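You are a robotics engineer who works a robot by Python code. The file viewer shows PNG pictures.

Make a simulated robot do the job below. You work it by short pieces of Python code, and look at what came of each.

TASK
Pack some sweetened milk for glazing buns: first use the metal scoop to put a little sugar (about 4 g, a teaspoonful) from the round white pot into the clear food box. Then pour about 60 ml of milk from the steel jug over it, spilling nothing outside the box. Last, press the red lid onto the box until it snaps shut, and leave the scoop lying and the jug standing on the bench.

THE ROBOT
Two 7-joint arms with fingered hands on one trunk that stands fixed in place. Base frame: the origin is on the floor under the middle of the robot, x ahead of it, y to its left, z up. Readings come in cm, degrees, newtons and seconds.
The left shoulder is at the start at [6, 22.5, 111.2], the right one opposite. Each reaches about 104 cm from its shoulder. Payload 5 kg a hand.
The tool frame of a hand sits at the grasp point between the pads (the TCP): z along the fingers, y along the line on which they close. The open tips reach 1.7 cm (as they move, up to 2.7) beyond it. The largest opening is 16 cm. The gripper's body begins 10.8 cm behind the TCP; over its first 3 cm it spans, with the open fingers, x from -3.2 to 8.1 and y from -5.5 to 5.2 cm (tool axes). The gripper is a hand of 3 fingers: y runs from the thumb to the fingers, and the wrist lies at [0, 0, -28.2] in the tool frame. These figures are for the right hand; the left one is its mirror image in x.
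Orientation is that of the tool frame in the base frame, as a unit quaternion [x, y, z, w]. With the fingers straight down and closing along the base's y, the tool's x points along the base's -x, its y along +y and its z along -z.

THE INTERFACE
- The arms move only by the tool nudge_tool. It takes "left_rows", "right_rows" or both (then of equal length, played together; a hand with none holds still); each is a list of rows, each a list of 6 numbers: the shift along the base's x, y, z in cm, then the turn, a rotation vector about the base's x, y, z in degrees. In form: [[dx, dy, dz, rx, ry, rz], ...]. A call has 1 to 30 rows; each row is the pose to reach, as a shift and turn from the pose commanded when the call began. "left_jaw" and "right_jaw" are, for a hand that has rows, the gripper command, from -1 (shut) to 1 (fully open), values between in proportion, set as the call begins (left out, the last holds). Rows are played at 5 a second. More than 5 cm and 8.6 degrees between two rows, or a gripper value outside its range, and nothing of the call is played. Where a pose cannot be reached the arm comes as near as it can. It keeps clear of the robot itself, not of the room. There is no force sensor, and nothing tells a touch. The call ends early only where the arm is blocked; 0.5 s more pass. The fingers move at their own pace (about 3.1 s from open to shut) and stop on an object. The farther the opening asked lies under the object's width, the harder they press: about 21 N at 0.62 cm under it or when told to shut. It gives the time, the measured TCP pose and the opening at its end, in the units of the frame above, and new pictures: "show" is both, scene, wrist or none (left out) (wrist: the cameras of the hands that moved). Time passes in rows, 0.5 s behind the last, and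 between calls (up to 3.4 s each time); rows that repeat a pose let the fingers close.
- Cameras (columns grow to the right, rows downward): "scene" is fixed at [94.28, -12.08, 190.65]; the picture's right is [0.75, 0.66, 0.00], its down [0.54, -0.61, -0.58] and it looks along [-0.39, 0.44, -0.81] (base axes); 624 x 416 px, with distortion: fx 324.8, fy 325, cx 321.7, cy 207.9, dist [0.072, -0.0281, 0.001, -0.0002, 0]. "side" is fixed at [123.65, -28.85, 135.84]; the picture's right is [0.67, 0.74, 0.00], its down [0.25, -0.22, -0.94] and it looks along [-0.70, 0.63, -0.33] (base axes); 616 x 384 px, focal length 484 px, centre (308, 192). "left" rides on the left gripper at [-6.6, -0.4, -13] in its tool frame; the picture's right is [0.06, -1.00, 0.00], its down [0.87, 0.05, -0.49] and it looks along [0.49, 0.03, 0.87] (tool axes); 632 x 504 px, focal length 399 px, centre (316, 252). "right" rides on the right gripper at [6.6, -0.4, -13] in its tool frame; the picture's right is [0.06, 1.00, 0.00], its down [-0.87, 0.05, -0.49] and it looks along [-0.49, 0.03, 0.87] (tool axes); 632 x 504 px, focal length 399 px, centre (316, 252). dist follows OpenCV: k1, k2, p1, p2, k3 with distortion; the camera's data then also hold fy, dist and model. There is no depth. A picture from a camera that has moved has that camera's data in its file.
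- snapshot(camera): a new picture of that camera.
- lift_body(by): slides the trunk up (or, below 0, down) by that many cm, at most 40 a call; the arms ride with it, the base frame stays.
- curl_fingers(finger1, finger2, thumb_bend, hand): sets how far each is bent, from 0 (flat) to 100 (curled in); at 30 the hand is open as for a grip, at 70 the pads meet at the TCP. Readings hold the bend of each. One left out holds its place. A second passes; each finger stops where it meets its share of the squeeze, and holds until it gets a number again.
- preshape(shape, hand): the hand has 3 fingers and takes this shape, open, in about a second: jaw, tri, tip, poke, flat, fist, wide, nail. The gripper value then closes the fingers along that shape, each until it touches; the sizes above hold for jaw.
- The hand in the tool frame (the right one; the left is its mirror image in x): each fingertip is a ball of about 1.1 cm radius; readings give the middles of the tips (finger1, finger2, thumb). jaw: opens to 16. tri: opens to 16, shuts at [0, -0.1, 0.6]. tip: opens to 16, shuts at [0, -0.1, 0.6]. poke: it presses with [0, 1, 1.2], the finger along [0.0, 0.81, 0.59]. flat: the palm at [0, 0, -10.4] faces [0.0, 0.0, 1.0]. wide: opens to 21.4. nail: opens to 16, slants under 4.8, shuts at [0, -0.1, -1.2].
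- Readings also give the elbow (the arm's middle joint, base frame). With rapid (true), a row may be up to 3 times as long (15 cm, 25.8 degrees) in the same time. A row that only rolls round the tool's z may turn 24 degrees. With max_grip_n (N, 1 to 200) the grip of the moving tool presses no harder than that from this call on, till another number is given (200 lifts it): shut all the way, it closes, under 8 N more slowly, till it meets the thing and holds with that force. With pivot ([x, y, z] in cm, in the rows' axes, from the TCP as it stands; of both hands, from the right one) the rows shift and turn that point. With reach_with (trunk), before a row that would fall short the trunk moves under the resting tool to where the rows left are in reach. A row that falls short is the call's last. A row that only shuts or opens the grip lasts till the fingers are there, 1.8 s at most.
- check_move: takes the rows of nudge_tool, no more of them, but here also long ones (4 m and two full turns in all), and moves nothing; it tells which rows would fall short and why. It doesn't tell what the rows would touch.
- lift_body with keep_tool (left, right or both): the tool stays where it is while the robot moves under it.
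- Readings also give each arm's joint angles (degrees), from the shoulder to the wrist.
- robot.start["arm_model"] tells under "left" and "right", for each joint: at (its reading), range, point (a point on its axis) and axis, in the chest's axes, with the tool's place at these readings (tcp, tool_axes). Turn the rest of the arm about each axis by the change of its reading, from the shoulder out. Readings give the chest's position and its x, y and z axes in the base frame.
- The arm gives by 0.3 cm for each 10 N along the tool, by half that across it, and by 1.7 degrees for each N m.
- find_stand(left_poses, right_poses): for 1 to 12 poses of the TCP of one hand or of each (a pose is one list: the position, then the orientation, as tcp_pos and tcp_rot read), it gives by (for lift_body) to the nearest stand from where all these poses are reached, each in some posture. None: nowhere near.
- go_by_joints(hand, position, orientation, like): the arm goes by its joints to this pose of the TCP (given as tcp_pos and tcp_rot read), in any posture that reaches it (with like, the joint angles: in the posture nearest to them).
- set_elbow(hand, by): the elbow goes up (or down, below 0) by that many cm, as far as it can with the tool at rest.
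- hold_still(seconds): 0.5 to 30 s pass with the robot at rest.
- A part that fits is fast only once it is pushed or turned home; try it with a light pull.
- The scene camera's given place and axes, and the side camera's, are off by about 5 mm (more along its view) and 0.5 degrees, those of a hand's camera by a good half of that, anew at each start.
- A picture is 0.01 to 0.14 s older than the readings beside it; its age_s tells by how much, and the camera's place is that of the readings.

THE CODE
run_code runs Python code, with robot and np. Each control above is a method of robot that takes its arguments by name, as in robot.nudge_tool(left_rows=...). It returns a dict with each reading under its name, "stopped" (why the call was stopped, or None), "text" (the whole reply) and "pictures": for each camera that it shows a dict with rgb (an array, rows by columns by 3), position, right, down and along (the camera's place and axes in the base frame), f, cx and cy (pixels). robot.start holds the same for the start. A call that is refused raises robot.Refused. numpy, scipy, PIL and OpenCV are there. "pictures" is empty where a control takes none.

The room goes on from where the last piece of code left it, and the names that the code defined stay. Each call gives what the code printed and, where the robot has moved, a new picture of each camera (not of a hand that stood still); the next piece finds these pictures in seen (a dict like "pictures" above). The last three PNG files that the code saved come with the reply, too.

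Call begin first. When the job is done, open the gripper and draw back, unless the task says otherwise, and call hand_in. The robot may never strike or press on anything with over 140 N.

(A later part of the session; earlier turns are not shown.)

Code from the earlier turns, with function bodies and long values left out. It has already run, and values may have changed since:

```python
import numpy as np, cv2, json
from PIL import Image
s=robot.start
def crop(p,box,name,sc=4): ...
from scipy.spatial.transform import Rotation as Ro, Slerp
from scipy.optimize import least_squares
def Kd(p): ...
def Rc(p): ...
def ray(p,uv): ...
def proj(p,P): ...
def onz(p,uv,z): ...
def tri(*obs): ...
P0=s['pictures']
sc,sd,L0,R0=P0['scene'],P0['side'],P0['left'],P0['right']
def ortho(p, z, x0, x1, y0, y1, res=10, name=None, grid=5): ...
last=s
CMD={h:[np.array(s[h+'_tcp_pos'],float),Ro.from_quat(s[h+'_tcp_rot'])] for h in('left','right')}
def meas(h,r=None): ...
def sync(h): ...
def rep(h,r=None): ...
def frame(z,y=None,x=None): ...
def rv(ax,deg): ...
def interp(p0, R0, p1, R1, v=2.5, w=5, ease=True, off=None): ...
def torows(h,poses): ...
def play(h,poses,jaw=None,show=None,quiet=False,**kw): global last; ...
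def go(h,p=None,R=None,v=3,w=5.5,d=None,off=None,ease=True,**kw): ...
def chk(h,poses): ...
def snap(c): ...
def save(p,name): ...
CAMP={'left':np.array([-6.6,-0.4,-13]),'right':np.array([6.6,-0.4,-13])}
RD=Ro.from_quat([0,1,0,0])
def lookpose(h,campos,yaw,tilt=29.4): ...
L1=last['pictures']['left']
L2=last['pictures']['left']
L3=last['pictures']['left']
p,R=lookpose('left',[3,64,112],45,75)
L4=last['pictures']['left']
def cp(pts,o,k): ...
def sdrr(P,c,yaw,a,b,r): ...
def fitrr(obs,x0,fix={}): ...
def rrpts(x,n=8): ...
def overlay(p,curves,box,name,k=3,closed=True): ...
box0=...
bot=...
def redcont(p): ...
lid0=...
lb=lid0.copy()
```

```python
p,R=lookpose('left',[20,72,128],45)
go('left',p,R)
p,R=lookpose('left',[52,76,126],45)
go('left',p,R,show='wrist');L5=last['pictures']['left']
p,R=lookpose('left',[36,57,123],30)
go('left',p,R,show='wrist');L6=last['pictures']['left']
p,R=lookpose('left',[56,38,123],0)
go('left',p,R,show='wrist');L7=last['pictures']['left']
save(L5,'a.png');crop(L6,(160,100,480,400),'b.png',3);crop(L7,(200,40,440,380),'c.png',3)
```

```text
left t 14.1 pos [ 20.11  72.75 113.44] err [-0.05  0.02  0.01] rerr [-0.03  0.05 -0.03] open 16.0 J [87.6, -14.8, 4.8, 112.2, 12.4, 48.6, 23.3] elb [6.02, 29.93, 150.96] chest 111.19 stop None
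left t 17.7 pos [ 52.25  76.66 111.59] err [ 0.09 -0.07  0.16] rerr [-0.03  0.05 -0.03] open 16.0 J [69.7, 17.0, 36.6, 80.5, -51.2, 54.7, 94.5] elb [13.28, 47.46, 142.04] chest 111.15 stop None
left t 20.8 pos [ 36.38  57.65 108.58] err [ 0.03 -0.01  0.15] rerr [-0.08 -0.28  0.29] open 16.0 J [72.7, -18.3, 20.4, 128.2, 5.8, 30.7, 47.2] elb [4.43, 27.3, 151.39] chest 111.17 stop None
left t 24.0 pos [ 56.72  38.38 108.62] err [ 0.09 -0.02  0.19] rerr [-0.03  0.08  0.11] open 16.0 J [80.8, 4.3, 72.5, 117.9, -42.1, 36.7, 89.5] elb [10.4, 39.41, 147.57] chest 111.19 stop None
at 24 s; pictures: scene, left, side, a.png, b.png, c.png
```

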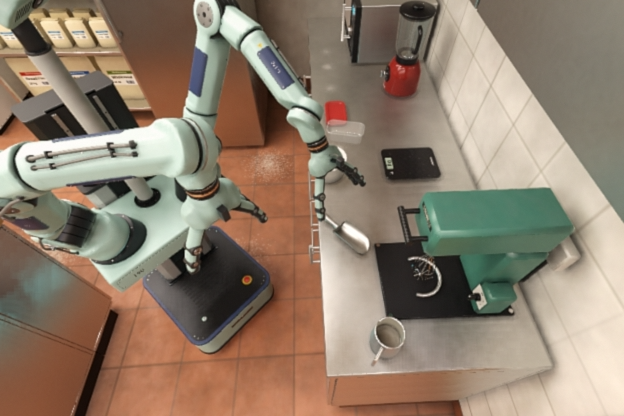

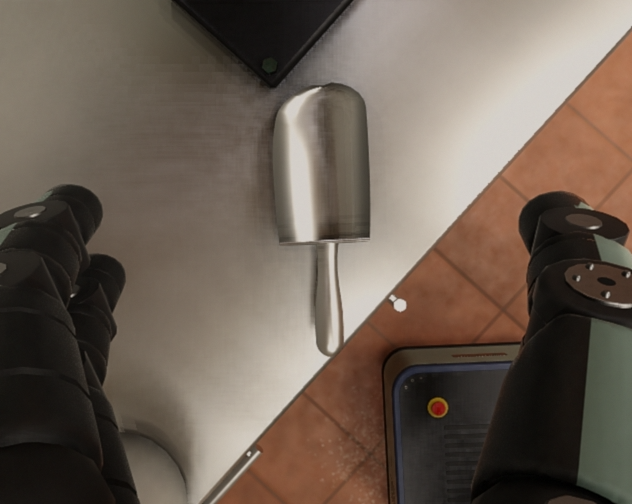

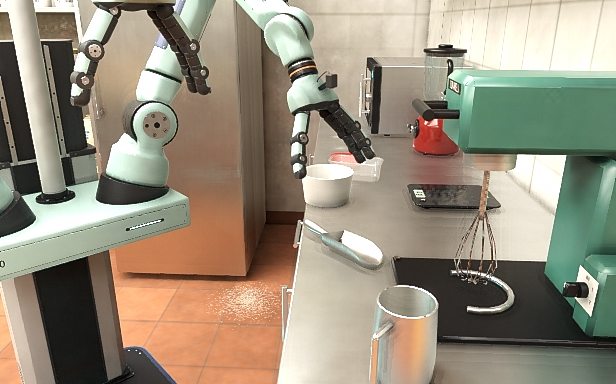

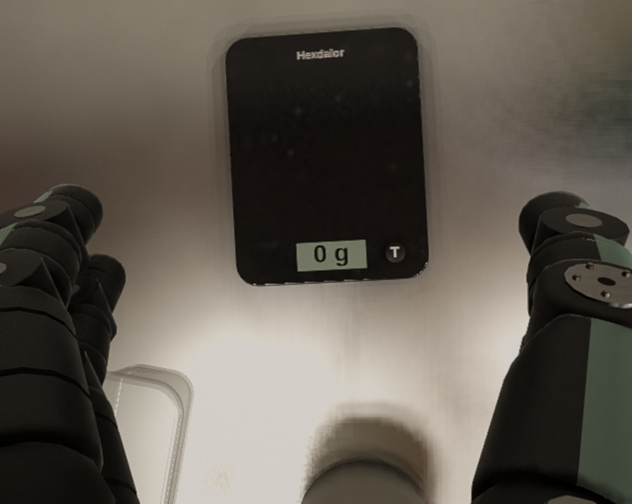

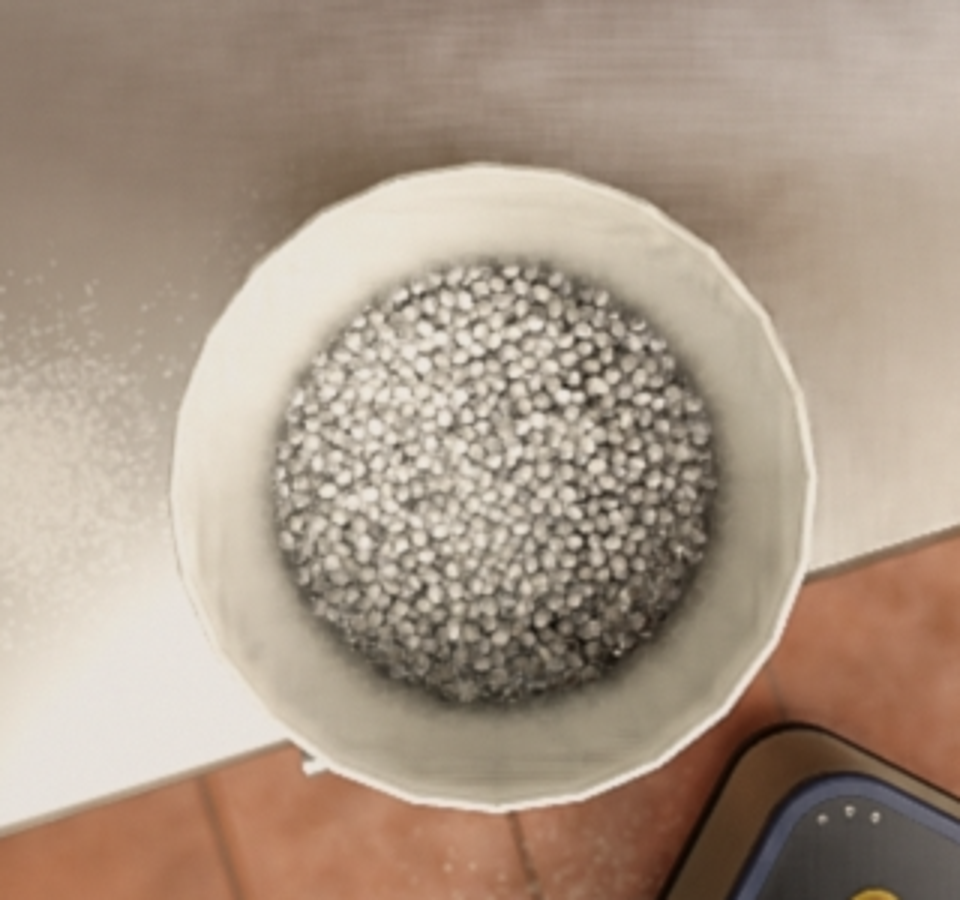

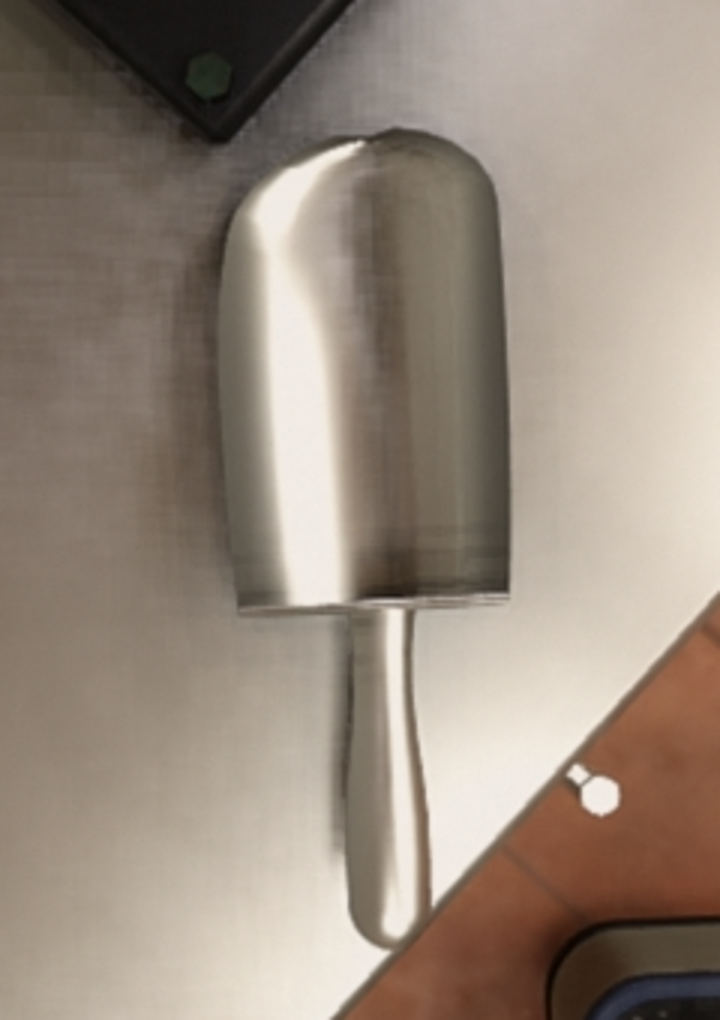

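```python
def fitcirc(obs,x0,fixz=None):
    rs=[ray(p,uv) for p,pts in obs for uv in pts];O=np.array([r[0] for r in rs]);V=np.array([r[1] for r in rs])
    def f(x):
        z=x[2] if fixz is None else fixz
        P=O+V*((z-O[:,2])/V[:,2])[:,None];return np.linalg.norm(P[:,:2]-x[:2],axis=1)-x[3]
    r=least_squares(f,x0);x=r.x
    if fixz is not None:x[2]=fixz
    print('circle',x,'rms',np.sqrt(np.mean(r.fun**2)).round(3));return x
def circ(x,n=40):
    t=np.linspace(0,2*np.pi,n,endpoint=False);return np.stack([x[0]+x[3]*np.cos(t),x[1]+x[3]*np.sin(t),np.full(n,x[2])],1)
pot=fitcirc([(L6,cp([(490,162),(720,250),(817,475),(735,705),(500,810),(265,712),(171,490),(250,270)],(160,100),3)),
 (L0,cp([(705,74),(860,140),(922,290),(850,445),(745,478),(600,420),(532,260),(590,130)],(0,30),3))],[36,57,98,7])
sug=fitcirc([(L6,cp([(495,260),(650,325),(718,480),(650,640),(495,705),(340,638),(275,480),(340,325)],(160,100),3)),
 (L0,cp([(745,98),(850,145),(897,260),(855,365),(760,407),(655,365),(608,250),(650,140)],(0,30),3))],[36,57,92,5.5])
scl=fitrr([(L5,[(270,34),(370,29),(419,80),(428,240),(390,280),(280,286),(235,230),(227,90),(231,44),(412,32),(426,274),(243,281)]),
 (L1,[(466,10),(468,50),(474,74),(500,80),(600,74)]),(L4,[(480,45),(540,41),(446,53),(465,85),(600,73)])],[58,82,92,45,11,8.5,1.5])
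print('T btn',tri((L5,(395,252.5)),(L1,(619,46)),(L4,(611,97))))
print('disp',tri((L5,(331.5,255)),(L1,(558.5,50.5)),(L4,(557,101.5))))
p,R=lookpose('left',[50,56,114],-70,60);print(p,p+R.apply([0,0,-28.2]))
chk('left',[(p,R)])
p,R=lookpose('right',[54,12,107],70,85);print(p,p+R.apply([0,0,-28.2]))
chk('right',[(p,R)])
```

```text
circle [35.33 56.85 98.75  6.71] rms 0.126
circle [35.33 56.82 93.38  5.6 ] rms 0.126
{'cx': 58.12, 'cy': 81.61, 'z': 91.3, 'yaw': 44.41, 'a': 11.02, 'b': 8.46, 'r': 1.86} rms 0.174
T btn (array([55.92, 71.68, 91.49]), [0.13, 0.09, 0.04])
disp (array([52.04, 75.69, 91.29]), [0.2, 0.01, 0.19])
[ 53.1   48.66 101.78] [ 44.74  71.61 115.88]
every row is in reach
left fingertips at the last pose, as now bent (base frame): [[62.1, 50.6, 102.9], [61.6, 52.0, 100.3], [44.6, 45.1, 101.7]]
[49.39  0.51 99.29] [ 59.    26.91 101.75]
right hand would fall short: row 1 (row 1: joint 6 at its end (1 is at the shoulder); short by 17.8 cm and 69.0 degrees; no clear posture reaches the last pose from here; it does with the tool turned by [0.0, -1.0, 15.0] degrees about the base axes; with reach_with the robot looks for a place from which the rows are in reach)
right fingertips at the last pose, as now bent (base frame): [[40.7, 2.8, 100.7], [40.8, 3.0, 97.7], [57.9, -3.1, 99.3]]
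at 24 s; pictures: scene, side
```

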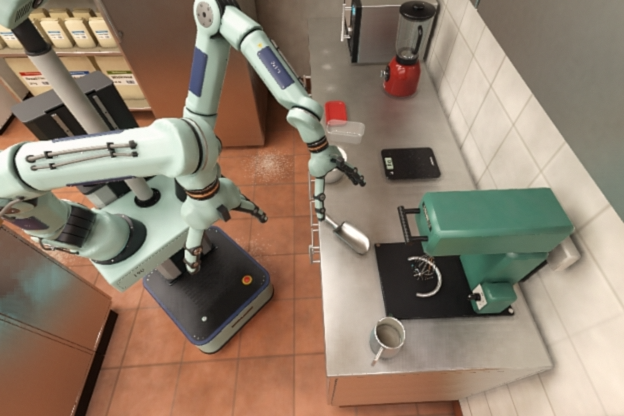

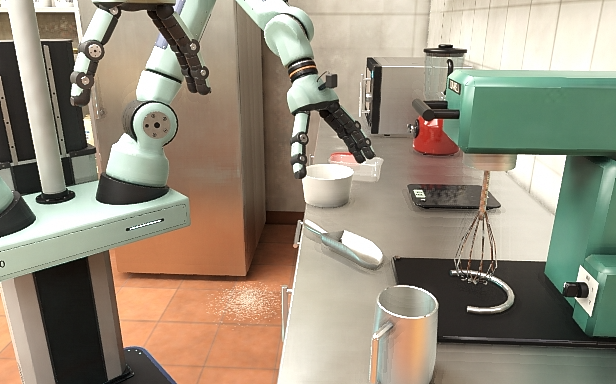

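```python
def camR(h):
    p=P0[h];_,R=meas(h,s);return R.inv()*Ro.from_matrix(Rc(p).T)   # camera axes in tool frame
CR={h:camR(h) for h in('left','right')}
def aim(h,cam,tgt,top=True,up=(0,0,1)):
    a=np.array(tgt,float)-cam;a/=np.linalg.norm(a)
    sg=-1 if h=='left' else 1
    R0=frame(a,x=np.array(up,float)*sg*(1 if top else -1))
    R=R0*rv([0,1,0],29.4*sg)
    return np.array(cam,float)-R.apply(CAMP[h]),R
# simple FK
AM=s['arm_model']
def fk(h,q,chestz=None):
    m=AM[h];pts=[np.array(p,float) for p in m['point']]+[np.array(m['tcp'],float)];ax=[np.array(a,float) for a in m['axis']]
    R=Ro.from_matrix(np.array(m['tool_axes']).T)
    for i in range(7):
        r=rv(ax[i],q[i]-m['at'][i]) 
        for j in range(i+1,8):pts[j]=pts[i]+r.apply(pts[j]-pts[i])
        for j in range(i+1,7):ax[j]=r.apply(ax[j])
        R=r*R
    return np.array(pts)+[0,-0.06,chestz or last['chest position'][2]],R
print(fk('left',last['left_joint angles'])[0])
p,R=aim('right',np.array([55,12,106.]),[59,38,92],top=False);print(p,p+R.apply([0,0,-28.2]),R.as_matrix())
chk('right',[(p,R)])
```

```text
[[  5.99  16.56  95.16]
 [  5.99  22.41 111.2 ]
 [  6.14  27.37 122.18]
 [ 10.32  39.44 147.53]
 [ 21.99  40.17 145.01]
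 [ 42.87  38.24 133.27]
 [ 46.3   38.25 127.17]
 [ 56.66  38.26 108.71]]
[56.51 24.48 98.6 ] [ 54.21   9.47 122.36] [[-0.13 -0.99  0.08]
 [-0.83  0.15  0.53]
 [-0.54 -0.   -0.84]]
every row is in reach
right fingertips at the last pose, as now bent (base frame): [[47.5, 25.0, 97.2], [47.9, 27.5, 98.8], [65.7, 23.3, 98.2]]
at 24 s; pictures: scene, side
```

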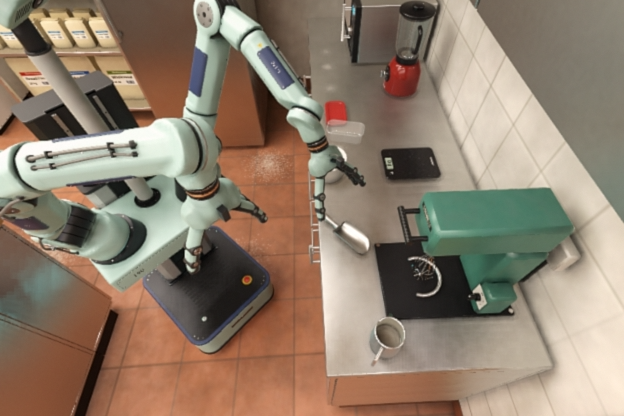

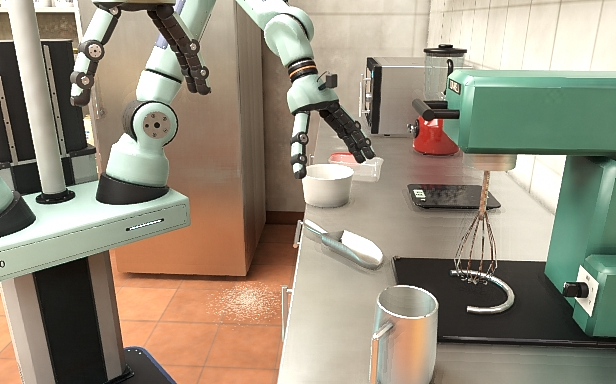

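```python
p,R=aim('left',np.array([40,45,117.]),[58,38,92],top=True);print(p)
go('left',p,R,show='wrist');L8=last['pictures']['left']
p,R=lookpose('left',[36,65,130],30)
go('left',p,R)
p,R=aim('right',np.array([55,12,105.]),[59,38,92],top=False)
go('right',p,R,show='wrist');R1=last['pictures']['right']
crop(L8,(200,100,440,400),'a.png',3);crop(R1,(130,170,500,330),'b.png',3)
```

```text
[ 48.91  41.96 105.86]
left t 27.2 pos [ 49.04  42.08 106.03] err [0.13 0.12 0.17] rerr [-0.12  0.02  0.15] open 16.0 J [63.2, 2.6, 10.2, 137.4, 71.6, 61.0, -80.5] elb [9.04, 40.42, 146.99] chest 111.19 stop None
left t 31.1 pos [ 36.43  65.79 115.49] err [0.08 0.13 0.06] rerr [-0.01 -0.23 -0.06] open 16.0 J [88.1, -15.1, 27.1, 109.9, 6.1, 48.9, 33.8] elb [7.35, 29.48, 151.17] chest 111.12 stop None
right t 36.3 pos [56.64 24.64 97.98] err [ 0.09 -0.05 -0.  ] rerr [ 0.07 -0.12  0.06] open 16.01 J [-8.2, 57.0, 41.1, 91.5, -55.5, 40.5, -116.0] elb [40.4, -22.08, 131.98] chest 111.12 stop None
at 36 s; pictures: scene, right, left, side, a.png, b.png
```

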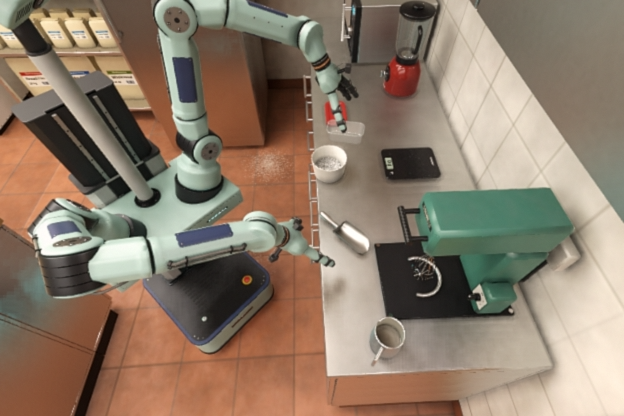

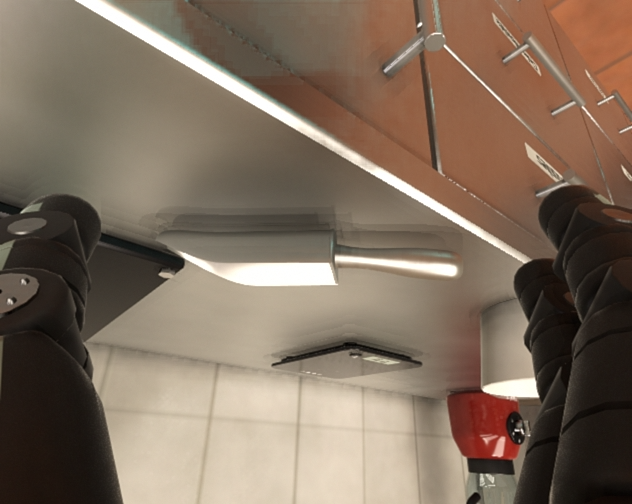

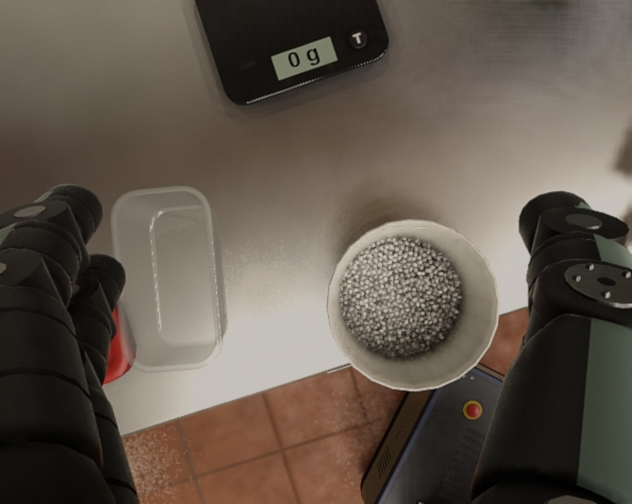

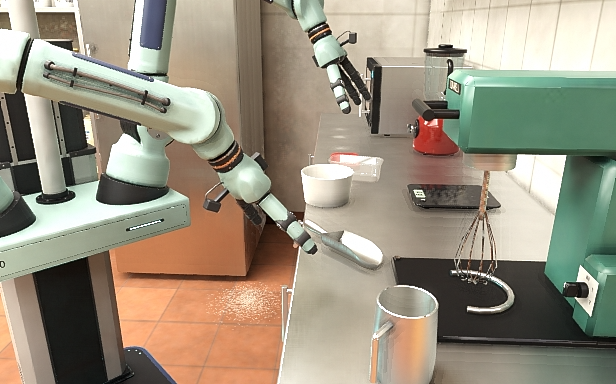

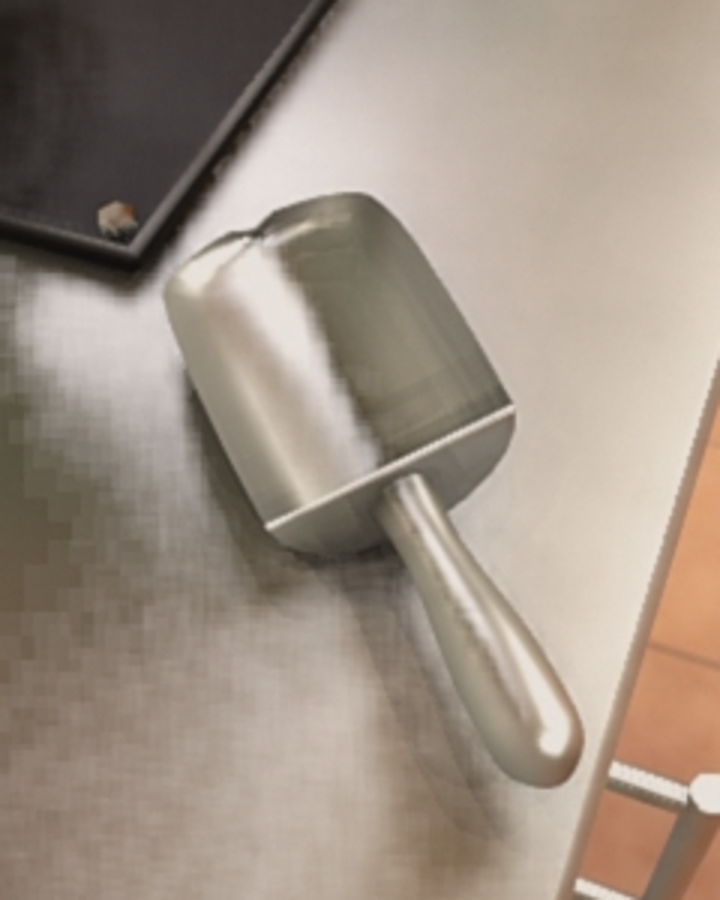

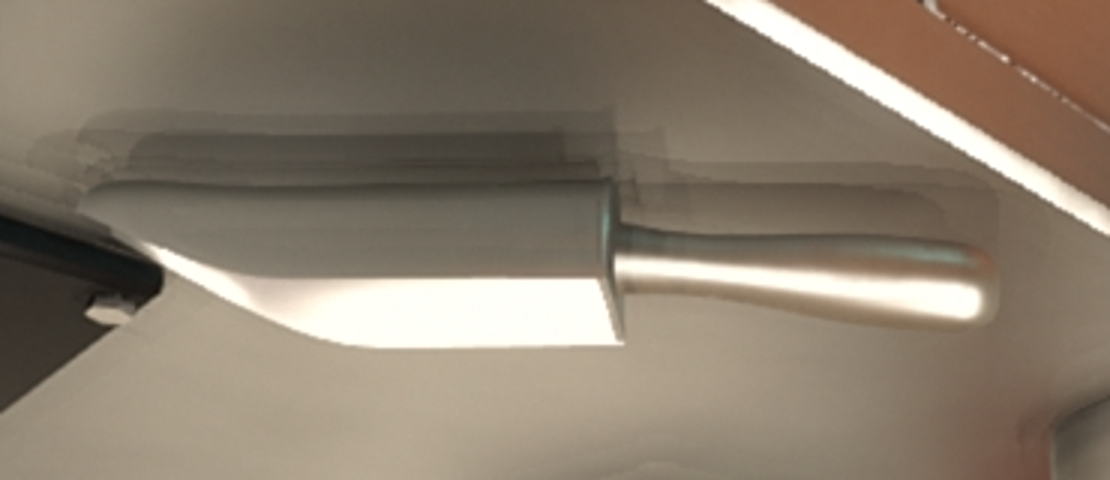

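```python
def T3(a,b,c):
    o=[]
    if a:o.append((L7,cp([a],(200,40),3)[0]))
    if b:o.append((L8,cp([b],(200,100),3)[0]))
    if c:o.append((R1,cp([c],(130,170),3)[0]))
    return tri(*o)
print('back left corner',T3((238,611),(267,527),(624,344)))
print('back right corner',T3((510,598),(515,408),(598,279)))
print('tip',T3((370,140),(258,236),None))
print('handle root',T3((383,608),(402,495),(618,257)))
print('handle end ball c',T3((389,905),(540,740),(958,285)))
print('handle mid',T3((386,760),(470,615),(790,272)))
print('bolt',T3((209,76),(117,214),(110,312)))
p,R=aim('right',np.array([62,6,113.]),[91.7,17.8,97],top=False);print(p)
go('right',d=[0,-8,6])
go('right',p,R,show='wrist');R2=last['pictures']['right']
crop(R2,(200,140,440,360),'a.png',4)
```

```text
back left corner (array([56.86, 41.8 , 93.01]), [0.07, 0.07, 0.05])
back right corner (array([56.89, 35.03, 94.19]), [0.12, 0.11, 0.17])
tip (array([69.64, 37.75, 90.49]), [0.02, 0.02])
handle root (array([56.81, 38.14, 92.22]), [0.1, 0.09, 0.03])
handle end ball c (array([49.07, 38.32, 92.97]), [0.15, 0.09, 0.21])
handle mid (array([52.77, 38.24, 92.59]), [0.1, 0.06, 0.06])
bolt (array([71.29, 41.88, 91.85]), [0.24, 0.09, 0.32])
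[ 73.69  11.08 105.91]
right t 37.6 pos [ 56.58  16.84 104.  ] err [0.03 0.15 0.02] rerr [ 0.19 -0.16 -0.13] open 16.01 J [2.6, 48.3, 48.8, 97.4, -52.8, 46.8, -123.1] elb [37.83, -29.96, 135.2] chest 111.21 stop None
right t 41.3 pos [ 73.81  11.05 105.93] err [ 0.12 -0.03  0.02] rerr [ 0.02  0.05 -0.09] open 16.01 J [-22.0, 46.6, 15.3, 80.7, -65.0, 46.6, -61.3] elb [35.45, -18.82, 138.99] chest 111.22 stop None
at 41 s; pictures: scene, right, side, a.png
```

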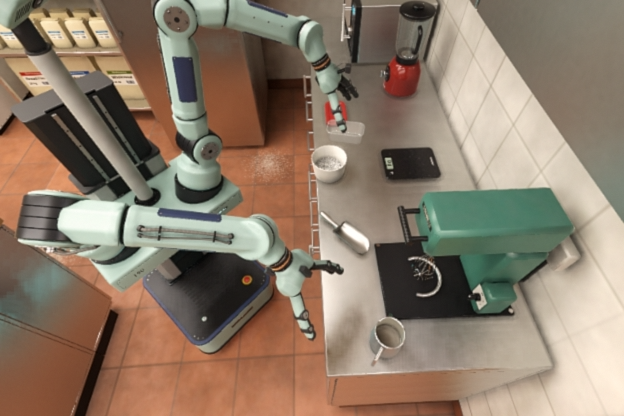

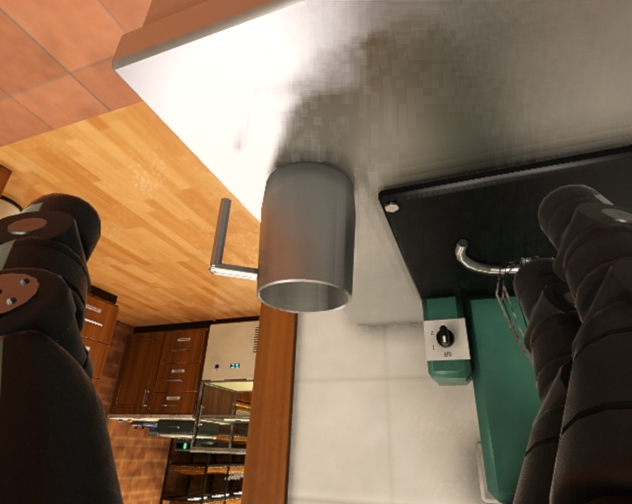

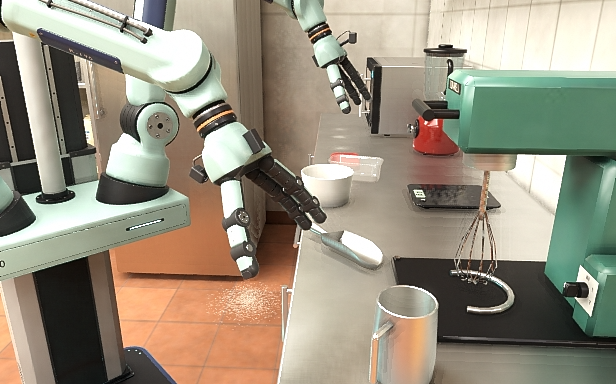

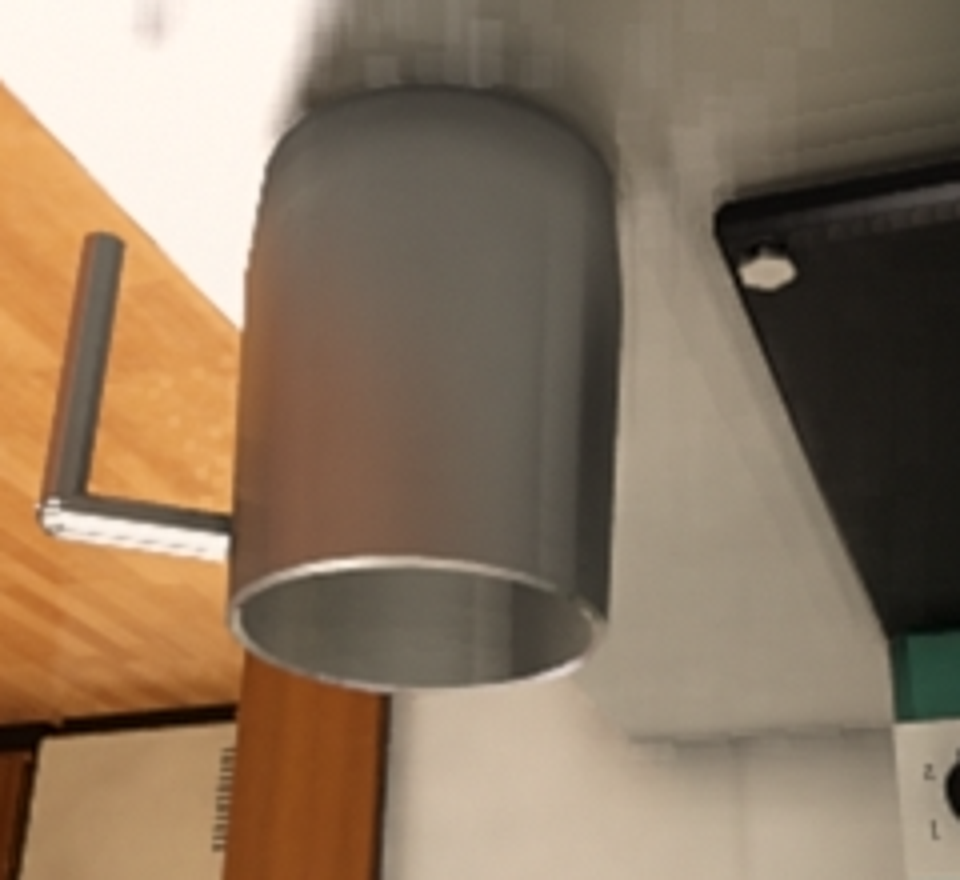

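```python
jug=fitcirc([(R2,cp([(228,615),(300,567),(410,556),(540,577),(608,625),(550,676),(440,692),(300,672)],(200,140),4)),
 (sd,cp([(428,722),(520,661),(620,680),(676,740),(590,795),(480,775)],(270,120),4)),(sc,cp([(281,815),(328,771),(376,820),(330,866)],(280,60),3))],[91.7,17.8,101,4])
print('handle corner',tri((R2,cp([(62,510)],(200,140),4)[0]),(sd,cp([(422,868)],(270,120),4)[0]),(sc,cp([(284,902)],(280,60),3)[0])))
print('handle bottom',tri((R2,cp([(104,240)],(200,140),4)[0]),(R0,(358,367))))
print('mixer base corner',tri((R2,(379,195)),(R0,(443,339))))
for cam,top in [([76,10,122],False),([78,10,120],False),([82,12,122],True),([85,14,122],True)]:
    p,R=aim('right',np.array(cam,float),[91.7,17.8,97],top=top);w=p+R.apply([0,0,-28.2]);print(p,w,np.linalg.norm(w-[6,-22.5,111.2]))
    chk('right',[(p,R)])
crop(sc,(360,305,420,375),'a.png',12)
```

```text
circle [ 91.46  17.73 101.19   4.02] rms 0.138
handle corner (array([92.46, 10.16, 99.68]), [0.21, 0.15, 0.24])
handle bottom (array([93.86, 10.85, 92.19]), [0.33, 0.33])
mixer base corner (array([89.5 , 24.74, 89.7 ]), [0.14, 0.14])
[ 82.85  13.85 109.71] [ 80.37  12.62 137.77] 86.42762831535887
right hand would fall short: row 1 (row 1: the arm is stretched; short by 4.7 cm and 13.0 degrees; no clear posture reaches the last pose from here; with reach_with the robot looks for a place from which the rows are in reach)
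right fingertips at the last pose, as now bent (base frame): [[77.6, 21.3, 109.0], [80.3, 22.6, 109.3], [87.0, 5.6, 109.2]]
[ 84.51  14.16 107.63] [ 82.36  12.94 135.72] 87.68042522843784
right hand would fall short: row 1 (row 1: the arm is stretched; short by 5.4 cm and 15.0 degrees; no clear posture reaches the last pose from here; with reach_with the robot looks for a place from which the rows are in reach)
right fingertips at the last pose, as now bent (base frame): [[78.9, 21.3, 106.9], [81.5, 22.7, 107.1], [89.1, 6.2, 107.1]]
[ 87.85  15.03 108.99] [ 68.34   3.36 125.67] 69.02323888311567
every row is in reach
right fingertips at the last pose, as now bent (base frame): [[93.7, 8.0, 109.8], [92.2, 7.1, 107.4], [83.5, 23.1, 108.7]]
[ 89.45  16.07 108.27] [ 71.65   5.97 127.67] 73.43077998754627
every row is in reach
right fingertips at the last pose, as now bent (base frame): [[95.2, 8.9, 108.9], [93.4, 7.9, 106.7], [85.3, 24.2, 107.9]]
at 41 s; pictures: scene, side, a.png
```

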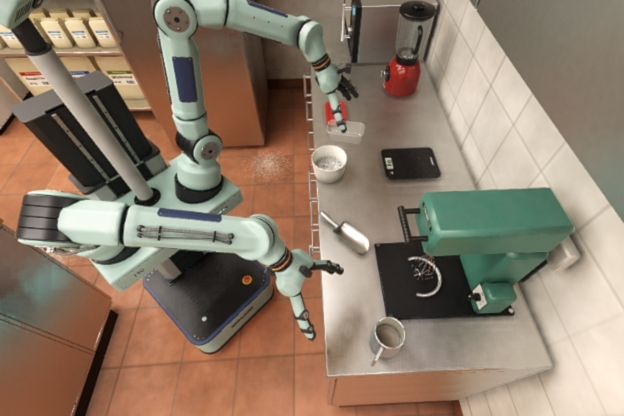

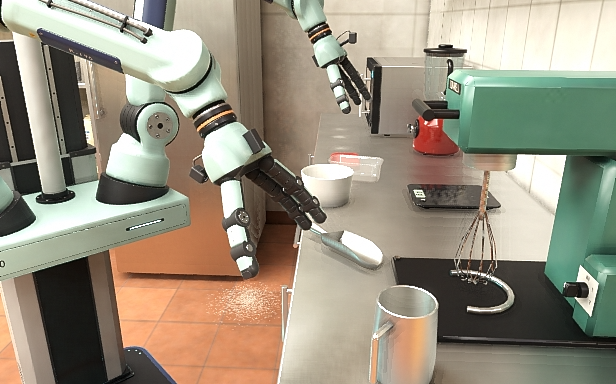

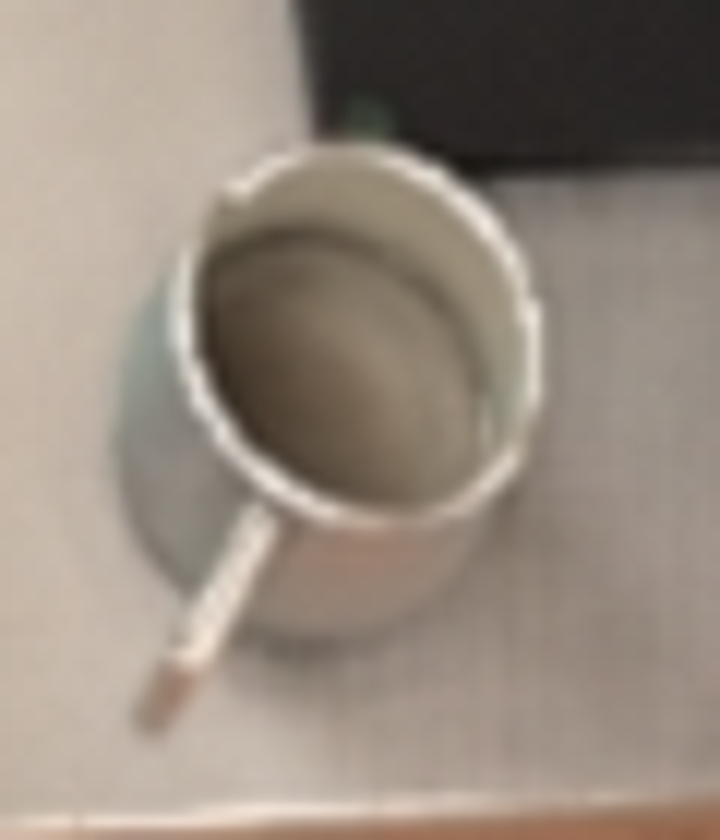

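```python
p,R=aim('right',np.array([83,12.5,122.]),[91.5,17.7,97],top=True)
Rm=frame(R.apply([0,0,1]),x=-R.apply([1,0,0]))
go('right',[68,0,112],Rm)
poses=[(np.array([68,0,112.]),Rm*rv([0,0,1],a)) for a in np.linspace(0,-180,25)[1:]]
r=robot.check_move(right_rows=torows('right',poses));print(r['text'])
poses2=[(np.array([68,0,112.]),Rm*rv([0,0,1],a)) for a in np.linspace(0,180,25)[1:]]
r=robot.check_move(right_rows=torows('right',poses2));print(r['text'])
```

```text
right t 43.2 pos [ 68.01  -0.12 111.92] err [ 0.01 -0.12 -0.08] rerr [ 0.3   0.   -0.06] open 16.01 J [-14.6, 22.2, 7.8, 112.9, -77.3, 8.8, -38.7] elb [23.85, -29.82, 146.72] chest 111.22 stop None
right hand would fall short: row 20, 21 (row 20: joint 7 at its end (1 is at the shoulder); short by 0.2 cm and 7.0 degrees; another posture of the arm reaches the last pose; with reach_with the robot looks for a place from which the rows are in reach)
right fingertips at the last pose, as now bent (base frame): [[73.9, -7.0, 112.8], [72.3, -8.0, 110.4], [63.6, 8.0, 111.7]]
every row is in reach
right fingertips at the last pose, as now bent (base frame): [[73.9, -7.0, 112.8], [72.3, -8.0, 110.4], [63.6, 8.0, 111.7]]
at 43 s; pictures: scene, right, side
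```

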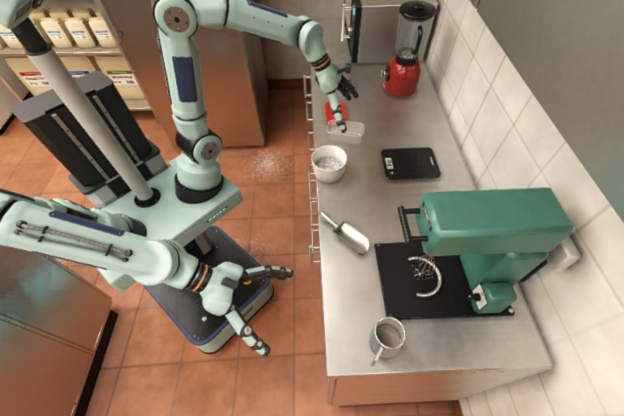

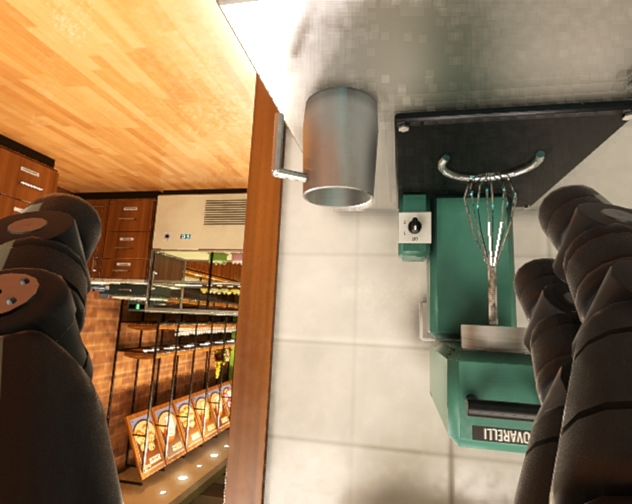

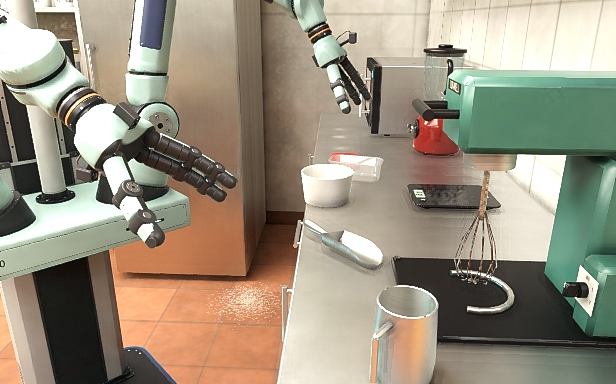

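```python
R3=seen['right']
play('right',poses2)
go('right',p,R,show='wrist');R4=last['pictures']['right']
crop(R4,(200,140,440,380),'a.png',4)
```

```text
right t 48.4 pos [ 68.19   0.06 112.09] err [0.19 0.06 0.09] rerr [ 0.3   0.   -0.06] open 16.01 J [-31.6, 22.5, -13.1, 112.8, 1.6, 2.4, 69.6] elb [22.54, -25.96, 147.91] chest 111.22 stop None
right t 51.4 pos [ 88.43  15.27 108.65] err [ 0.12 -0.01 -0.05] rerr [ 0.15 -0.04 -0.  ] open 16.01 J [-30.3, 60.3, -11.9, 55.7, -4.4, 25.6, 70.9] elb [38.06, -11.19, 132.83] chest 111.18 stop None
at 51 s; pictures: scene, right, side, a.png
```

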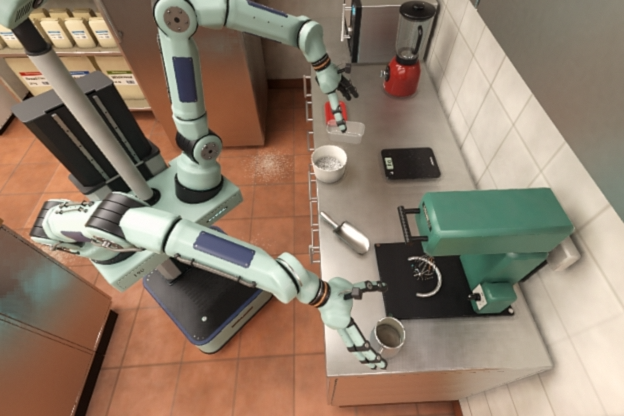

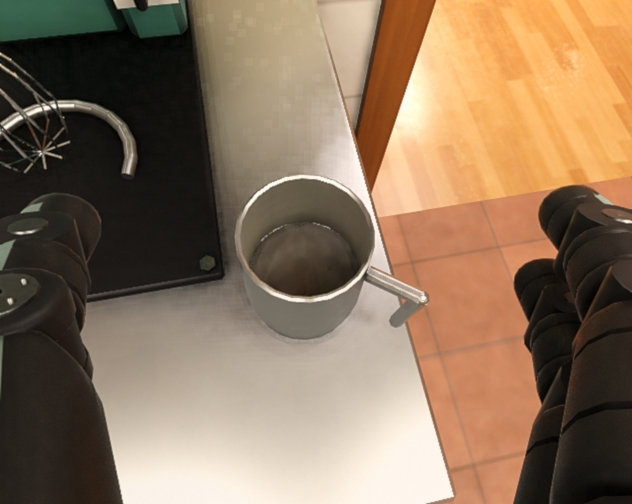

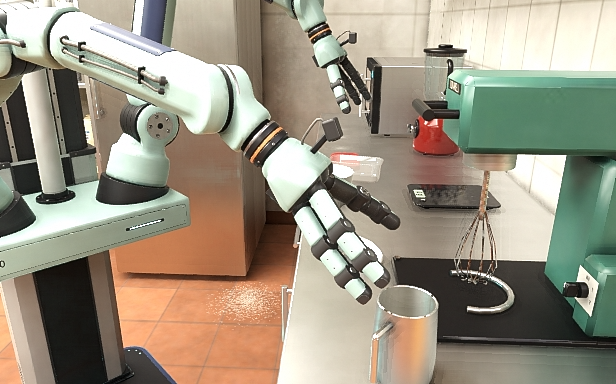

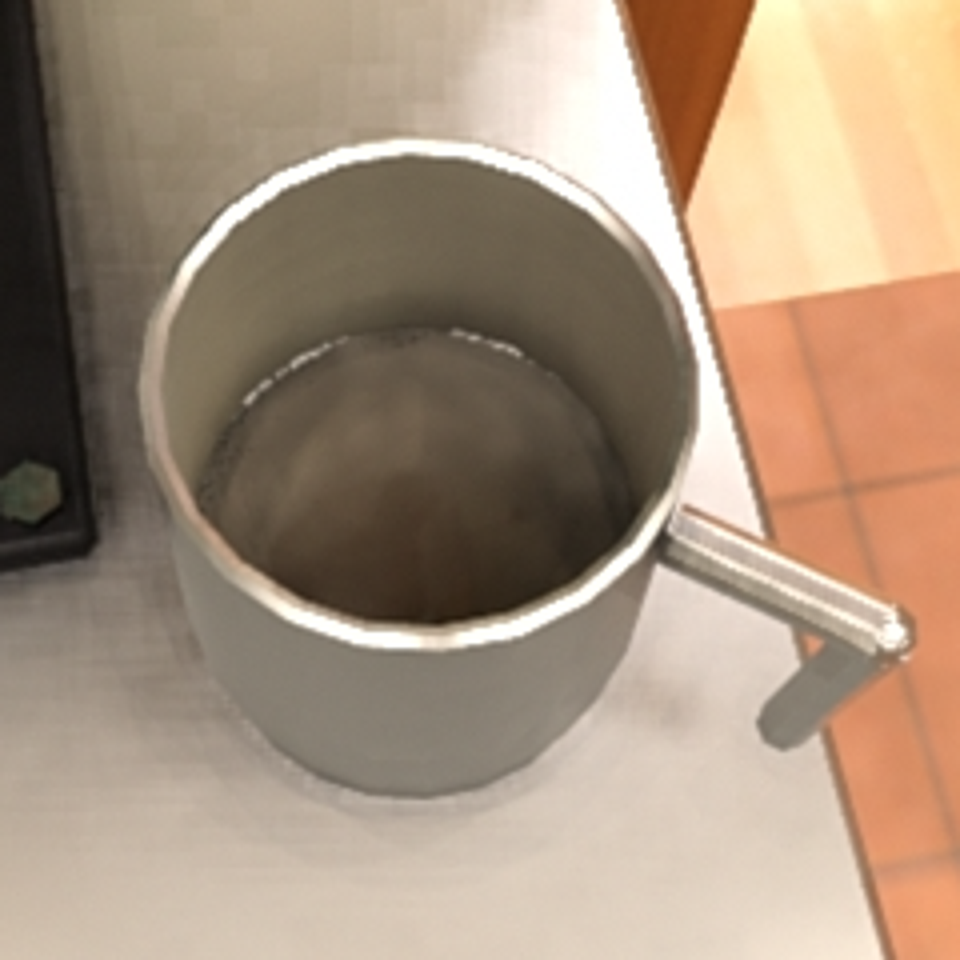

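```python
jug=fitcirc([(R2,cp([(228,615),(300,567),(410,556),(540,577),(608,625),(550,676),(440,692),(300,672)],(200,140),4)),
 (R4,cp([(415,139),(610,205),(699,380),(625,575),(425,652),(220,575),(140,385),(220,210)],(200,140),4))],[91.7,17.8,101,4])
jin=fitcirc([(R4,cp([(415,156),(600,220),(680,380),(610,560),(425,625),(235,557),(162,385),(235,225)],(200,140),4))],[91.7,17.8,101,4],jug[2])
for z in [95,96,97,98]:
    print(z,[round(float(np.linalg.norm(onz(R4,uv,z)[:2]-jug[:2])),2) for uv in cp([(400,328),(250,400),(520,350),(205,490),(620,480)],(200,140),4)])
print('handle corner',tri((R2,cp([(62,510)],(200,140),4)[0]),(R4,cp([(890,635)],(200,140),4)[0])))
print('handle bottom',tri((R2,cp([(104,240)],(200,140),4)[0]),(R4,cp([(778,728)],(200,140),4)[0])))
print('base corner',tri((R2,(379,195)),(R4,(223,278))),'bolt',tri((R2,(392,206.5)),(R4,(207,263)),(R3,(404,128.5))))
print('bench corner',tri((R2,(113,66)),(R4,(455,497))))
print('mixer handle',tri((R3,(469,408)),(sd,(428,115)),(sc,(408,243))))
go('right',[60,-2,112])
```

```text
circle [ 90.71  17.43 101.51   3.91] rms 0.116
circle [ 90.78  17.28 101.51   3.61] rms 0.025
95 [3.93, 3.76, 4.08, 3.65, 3.96]
96 [3.44, 3.42, 3.63, 3.48, 3.73]
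97 [2.95, 3.1, 3.19, 3.34, 3.55]
98 [2.46, 2.81, 2.77, 3.24, 3.4]
handle corner (array([91.79, 10.09, 99.99]), [0.18, 0.18])
handle bottom (array([91.76, 10.14, 93.53]), [0.1, 0.1])
base corner (array([87.71, 23.13, 91.33]), [0.22, 0.22]) bolt (array([87.83, 24.66, 92.1 ]), [0.16, 0.22, 0.06])
bench corner (array([84.5 ,  0.34, 90.28]), [0.15, 0.15])
mixer handle (array([ 83.77,  30.12, 123.23]), [0.35, 0.22, 0.3])
right t 55.1 pos [ 59.89  -2.09 111.91] err [-0.11 -0.09 -0.09] rerr [ 0.32 -0.26  0.04] open 16.01 J [-45.2, 13.1, -25.4, 127.3, 2.4, -2.7, 72.3] elb [15.83, -28.32, 149.96] chest 111.18 stop None
at 55 s; pictures: scene, right, side
```

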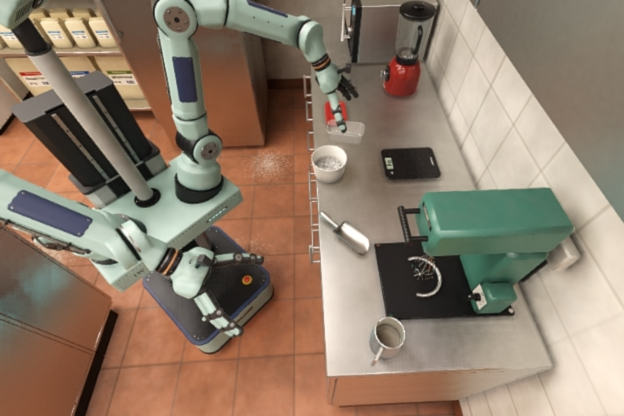

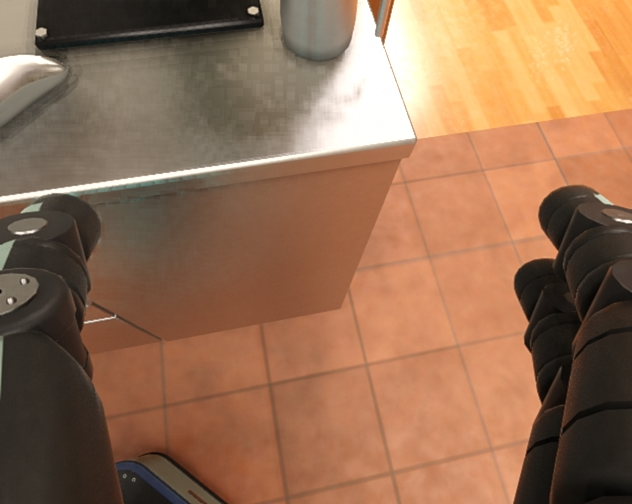

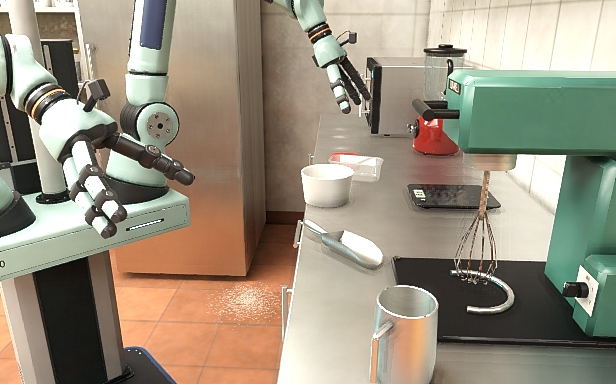

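```python
Rl=rv([0,0,1],-45)*RD
go('left',[45,50,112],Rl)
p,R=aim('right',np.array([58,18,119.]),[45,50,116],top=True);print(p,p+R.apply([0,0,-28.2]))
chk('right',[(p,R)])
p,R=aim('right',np.array([35,15,119.]),[45,50,116],top=True);print(p,p+R.apply([0,0,-28.2]))
chk('right',[(p,R)])
```

```text
left t 60.0 pos [ 45.02  49.84 112.07] err [ 0.02 -0.16  0.07] rerr [ 0.06 -0.15  0.18] open 16.0 J [69.9, 6.2, 52.3, 97.3, -50.6, 87.6, 7.4] elb [11.34, 41.05, 146.94] chest 111.18 stop None
[ 52.89  31.65 118.37] [ 62.55   7.86 106.7 ]
every row is in reach
right fingertips at the last pose, as now bent (base frame): [[61.3, 35.0, 120.0], [60.8, 36.1, 117.2], [44.3, 28.6, 118.6]]
[ 39.39  28.9  118.43] [ 32.35   4.26 106.65]
every row is in reach
right fingertips at the last pose, as now bent (base frame): [[48.1, 26.3, 120.0], [48.4, 27.5, 117.3], [30.7, 31.8, 118.7]]
at 60 s; pictures: scene, left, side
```

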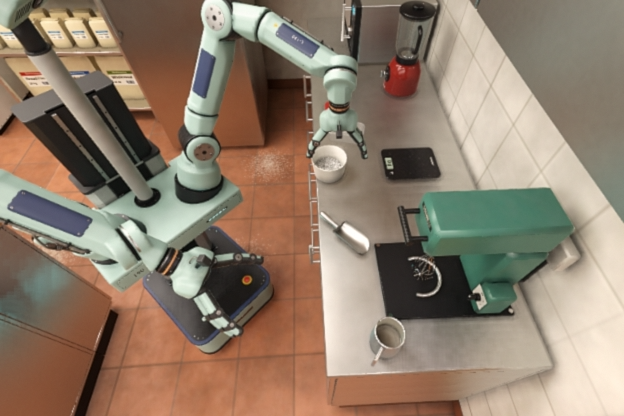

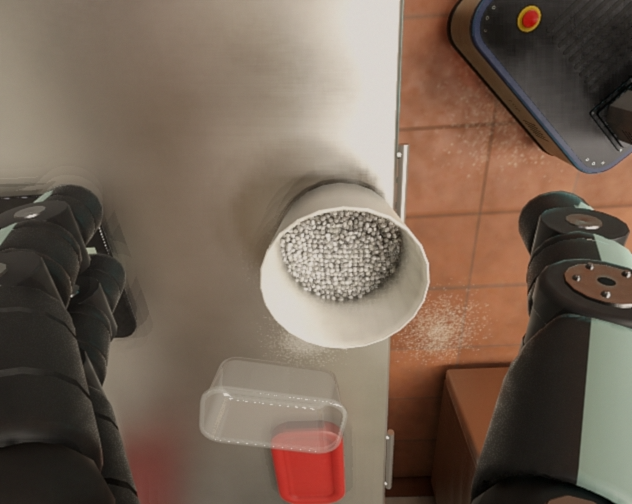

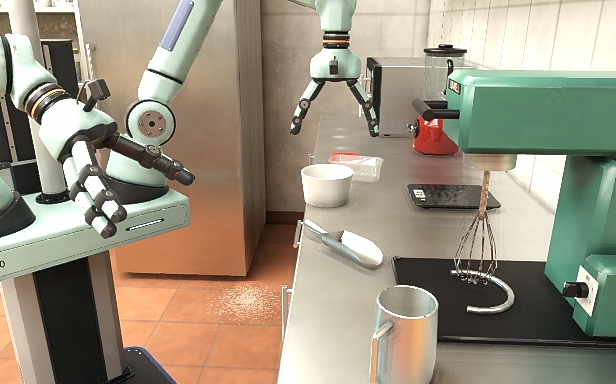

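```python
Rl=rv([0,0,1],-95)*RD
go('left',[45,50,112],Rl)
p,R=aim('right',np.array([43,16,126.]),[45,50,116],top=True)
go('right',p,R)
def jawv(w): return float(np.clip(w/8-1,-1,1))
def grip(h,w,n=3,**kw):
    return play(h,[tuple(CMD[h])]*n,jaw=jawv(w),**kw)
ims=[]
for w in [9,2]:
    grip('left',w,6,show='wrist');print(last['left_fingertips'],last['left_bend'])
    Lw=last['pictures']['left']
    q=snap('right');ims.append(q['rgb'][90:380,190:450])
crop(np.hstack(ims),(0,0,520,290),'a.png',3)
```

```text
left t 62.9 pos [ 45.05  49.98 112.07] err [ 0.05 -0.02  0.07] rerr [ 0.24 -0.09  0.22] open 16.0 J [74.9, 7.0, 58.3, 97.2, -52.3, 88.6, -41.8] elb [10.96, 41.57, 146.6] chest 111.13 stop None
right t 67.4 pos [ 44.35  30.14 122.5 ] err [ 0.12  0.03 -0.  ] rerr [-0.22  0.19  0.22] open 16.01 J [-8.3, 46.0, 32.9, 119.8, -42.8, -62.5, 109.6] elb [36.83, -25.09, 137.62] chest 111.21 stop None
left t 70.3 pos [ 45.09  49.95 112.08] err [ 0.09 -0.05  0.08] rerr [ 0.24 -0.09  0.22] open 9.04 J [74.8, 7.1, 58.3, 97.2, -52.4, 88.5, -41.5] elb [10.98, 41.49, 146.28] chest 111.21 stop None
[[-1.46, 5.5, 0.66], [1.52, 5.47, 0.69], [0.02, -5.75, 0.52]] [48.0, 48.0, 48.0]
left t 72.9 pos [ 45.09  49.95 112.08] err [ 0.09 -0.05  0.08] rerr [ 0.24 -0.09  0.22] open 1.98 J [74.8, 7.1, 58.3, 97.2, -52.4, 88.5, -41.5] elb [10.98, 41.49, 146.28] chest 111.21 stop None
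[[-1.5, 2.12, 0.61], [1.56, 2.1, 0.57], [-0.03, -2.15, 0.57]] [65.0, 65.0, 65.0]
at 73 s; pictures: scene, right, left, side, a.png
```

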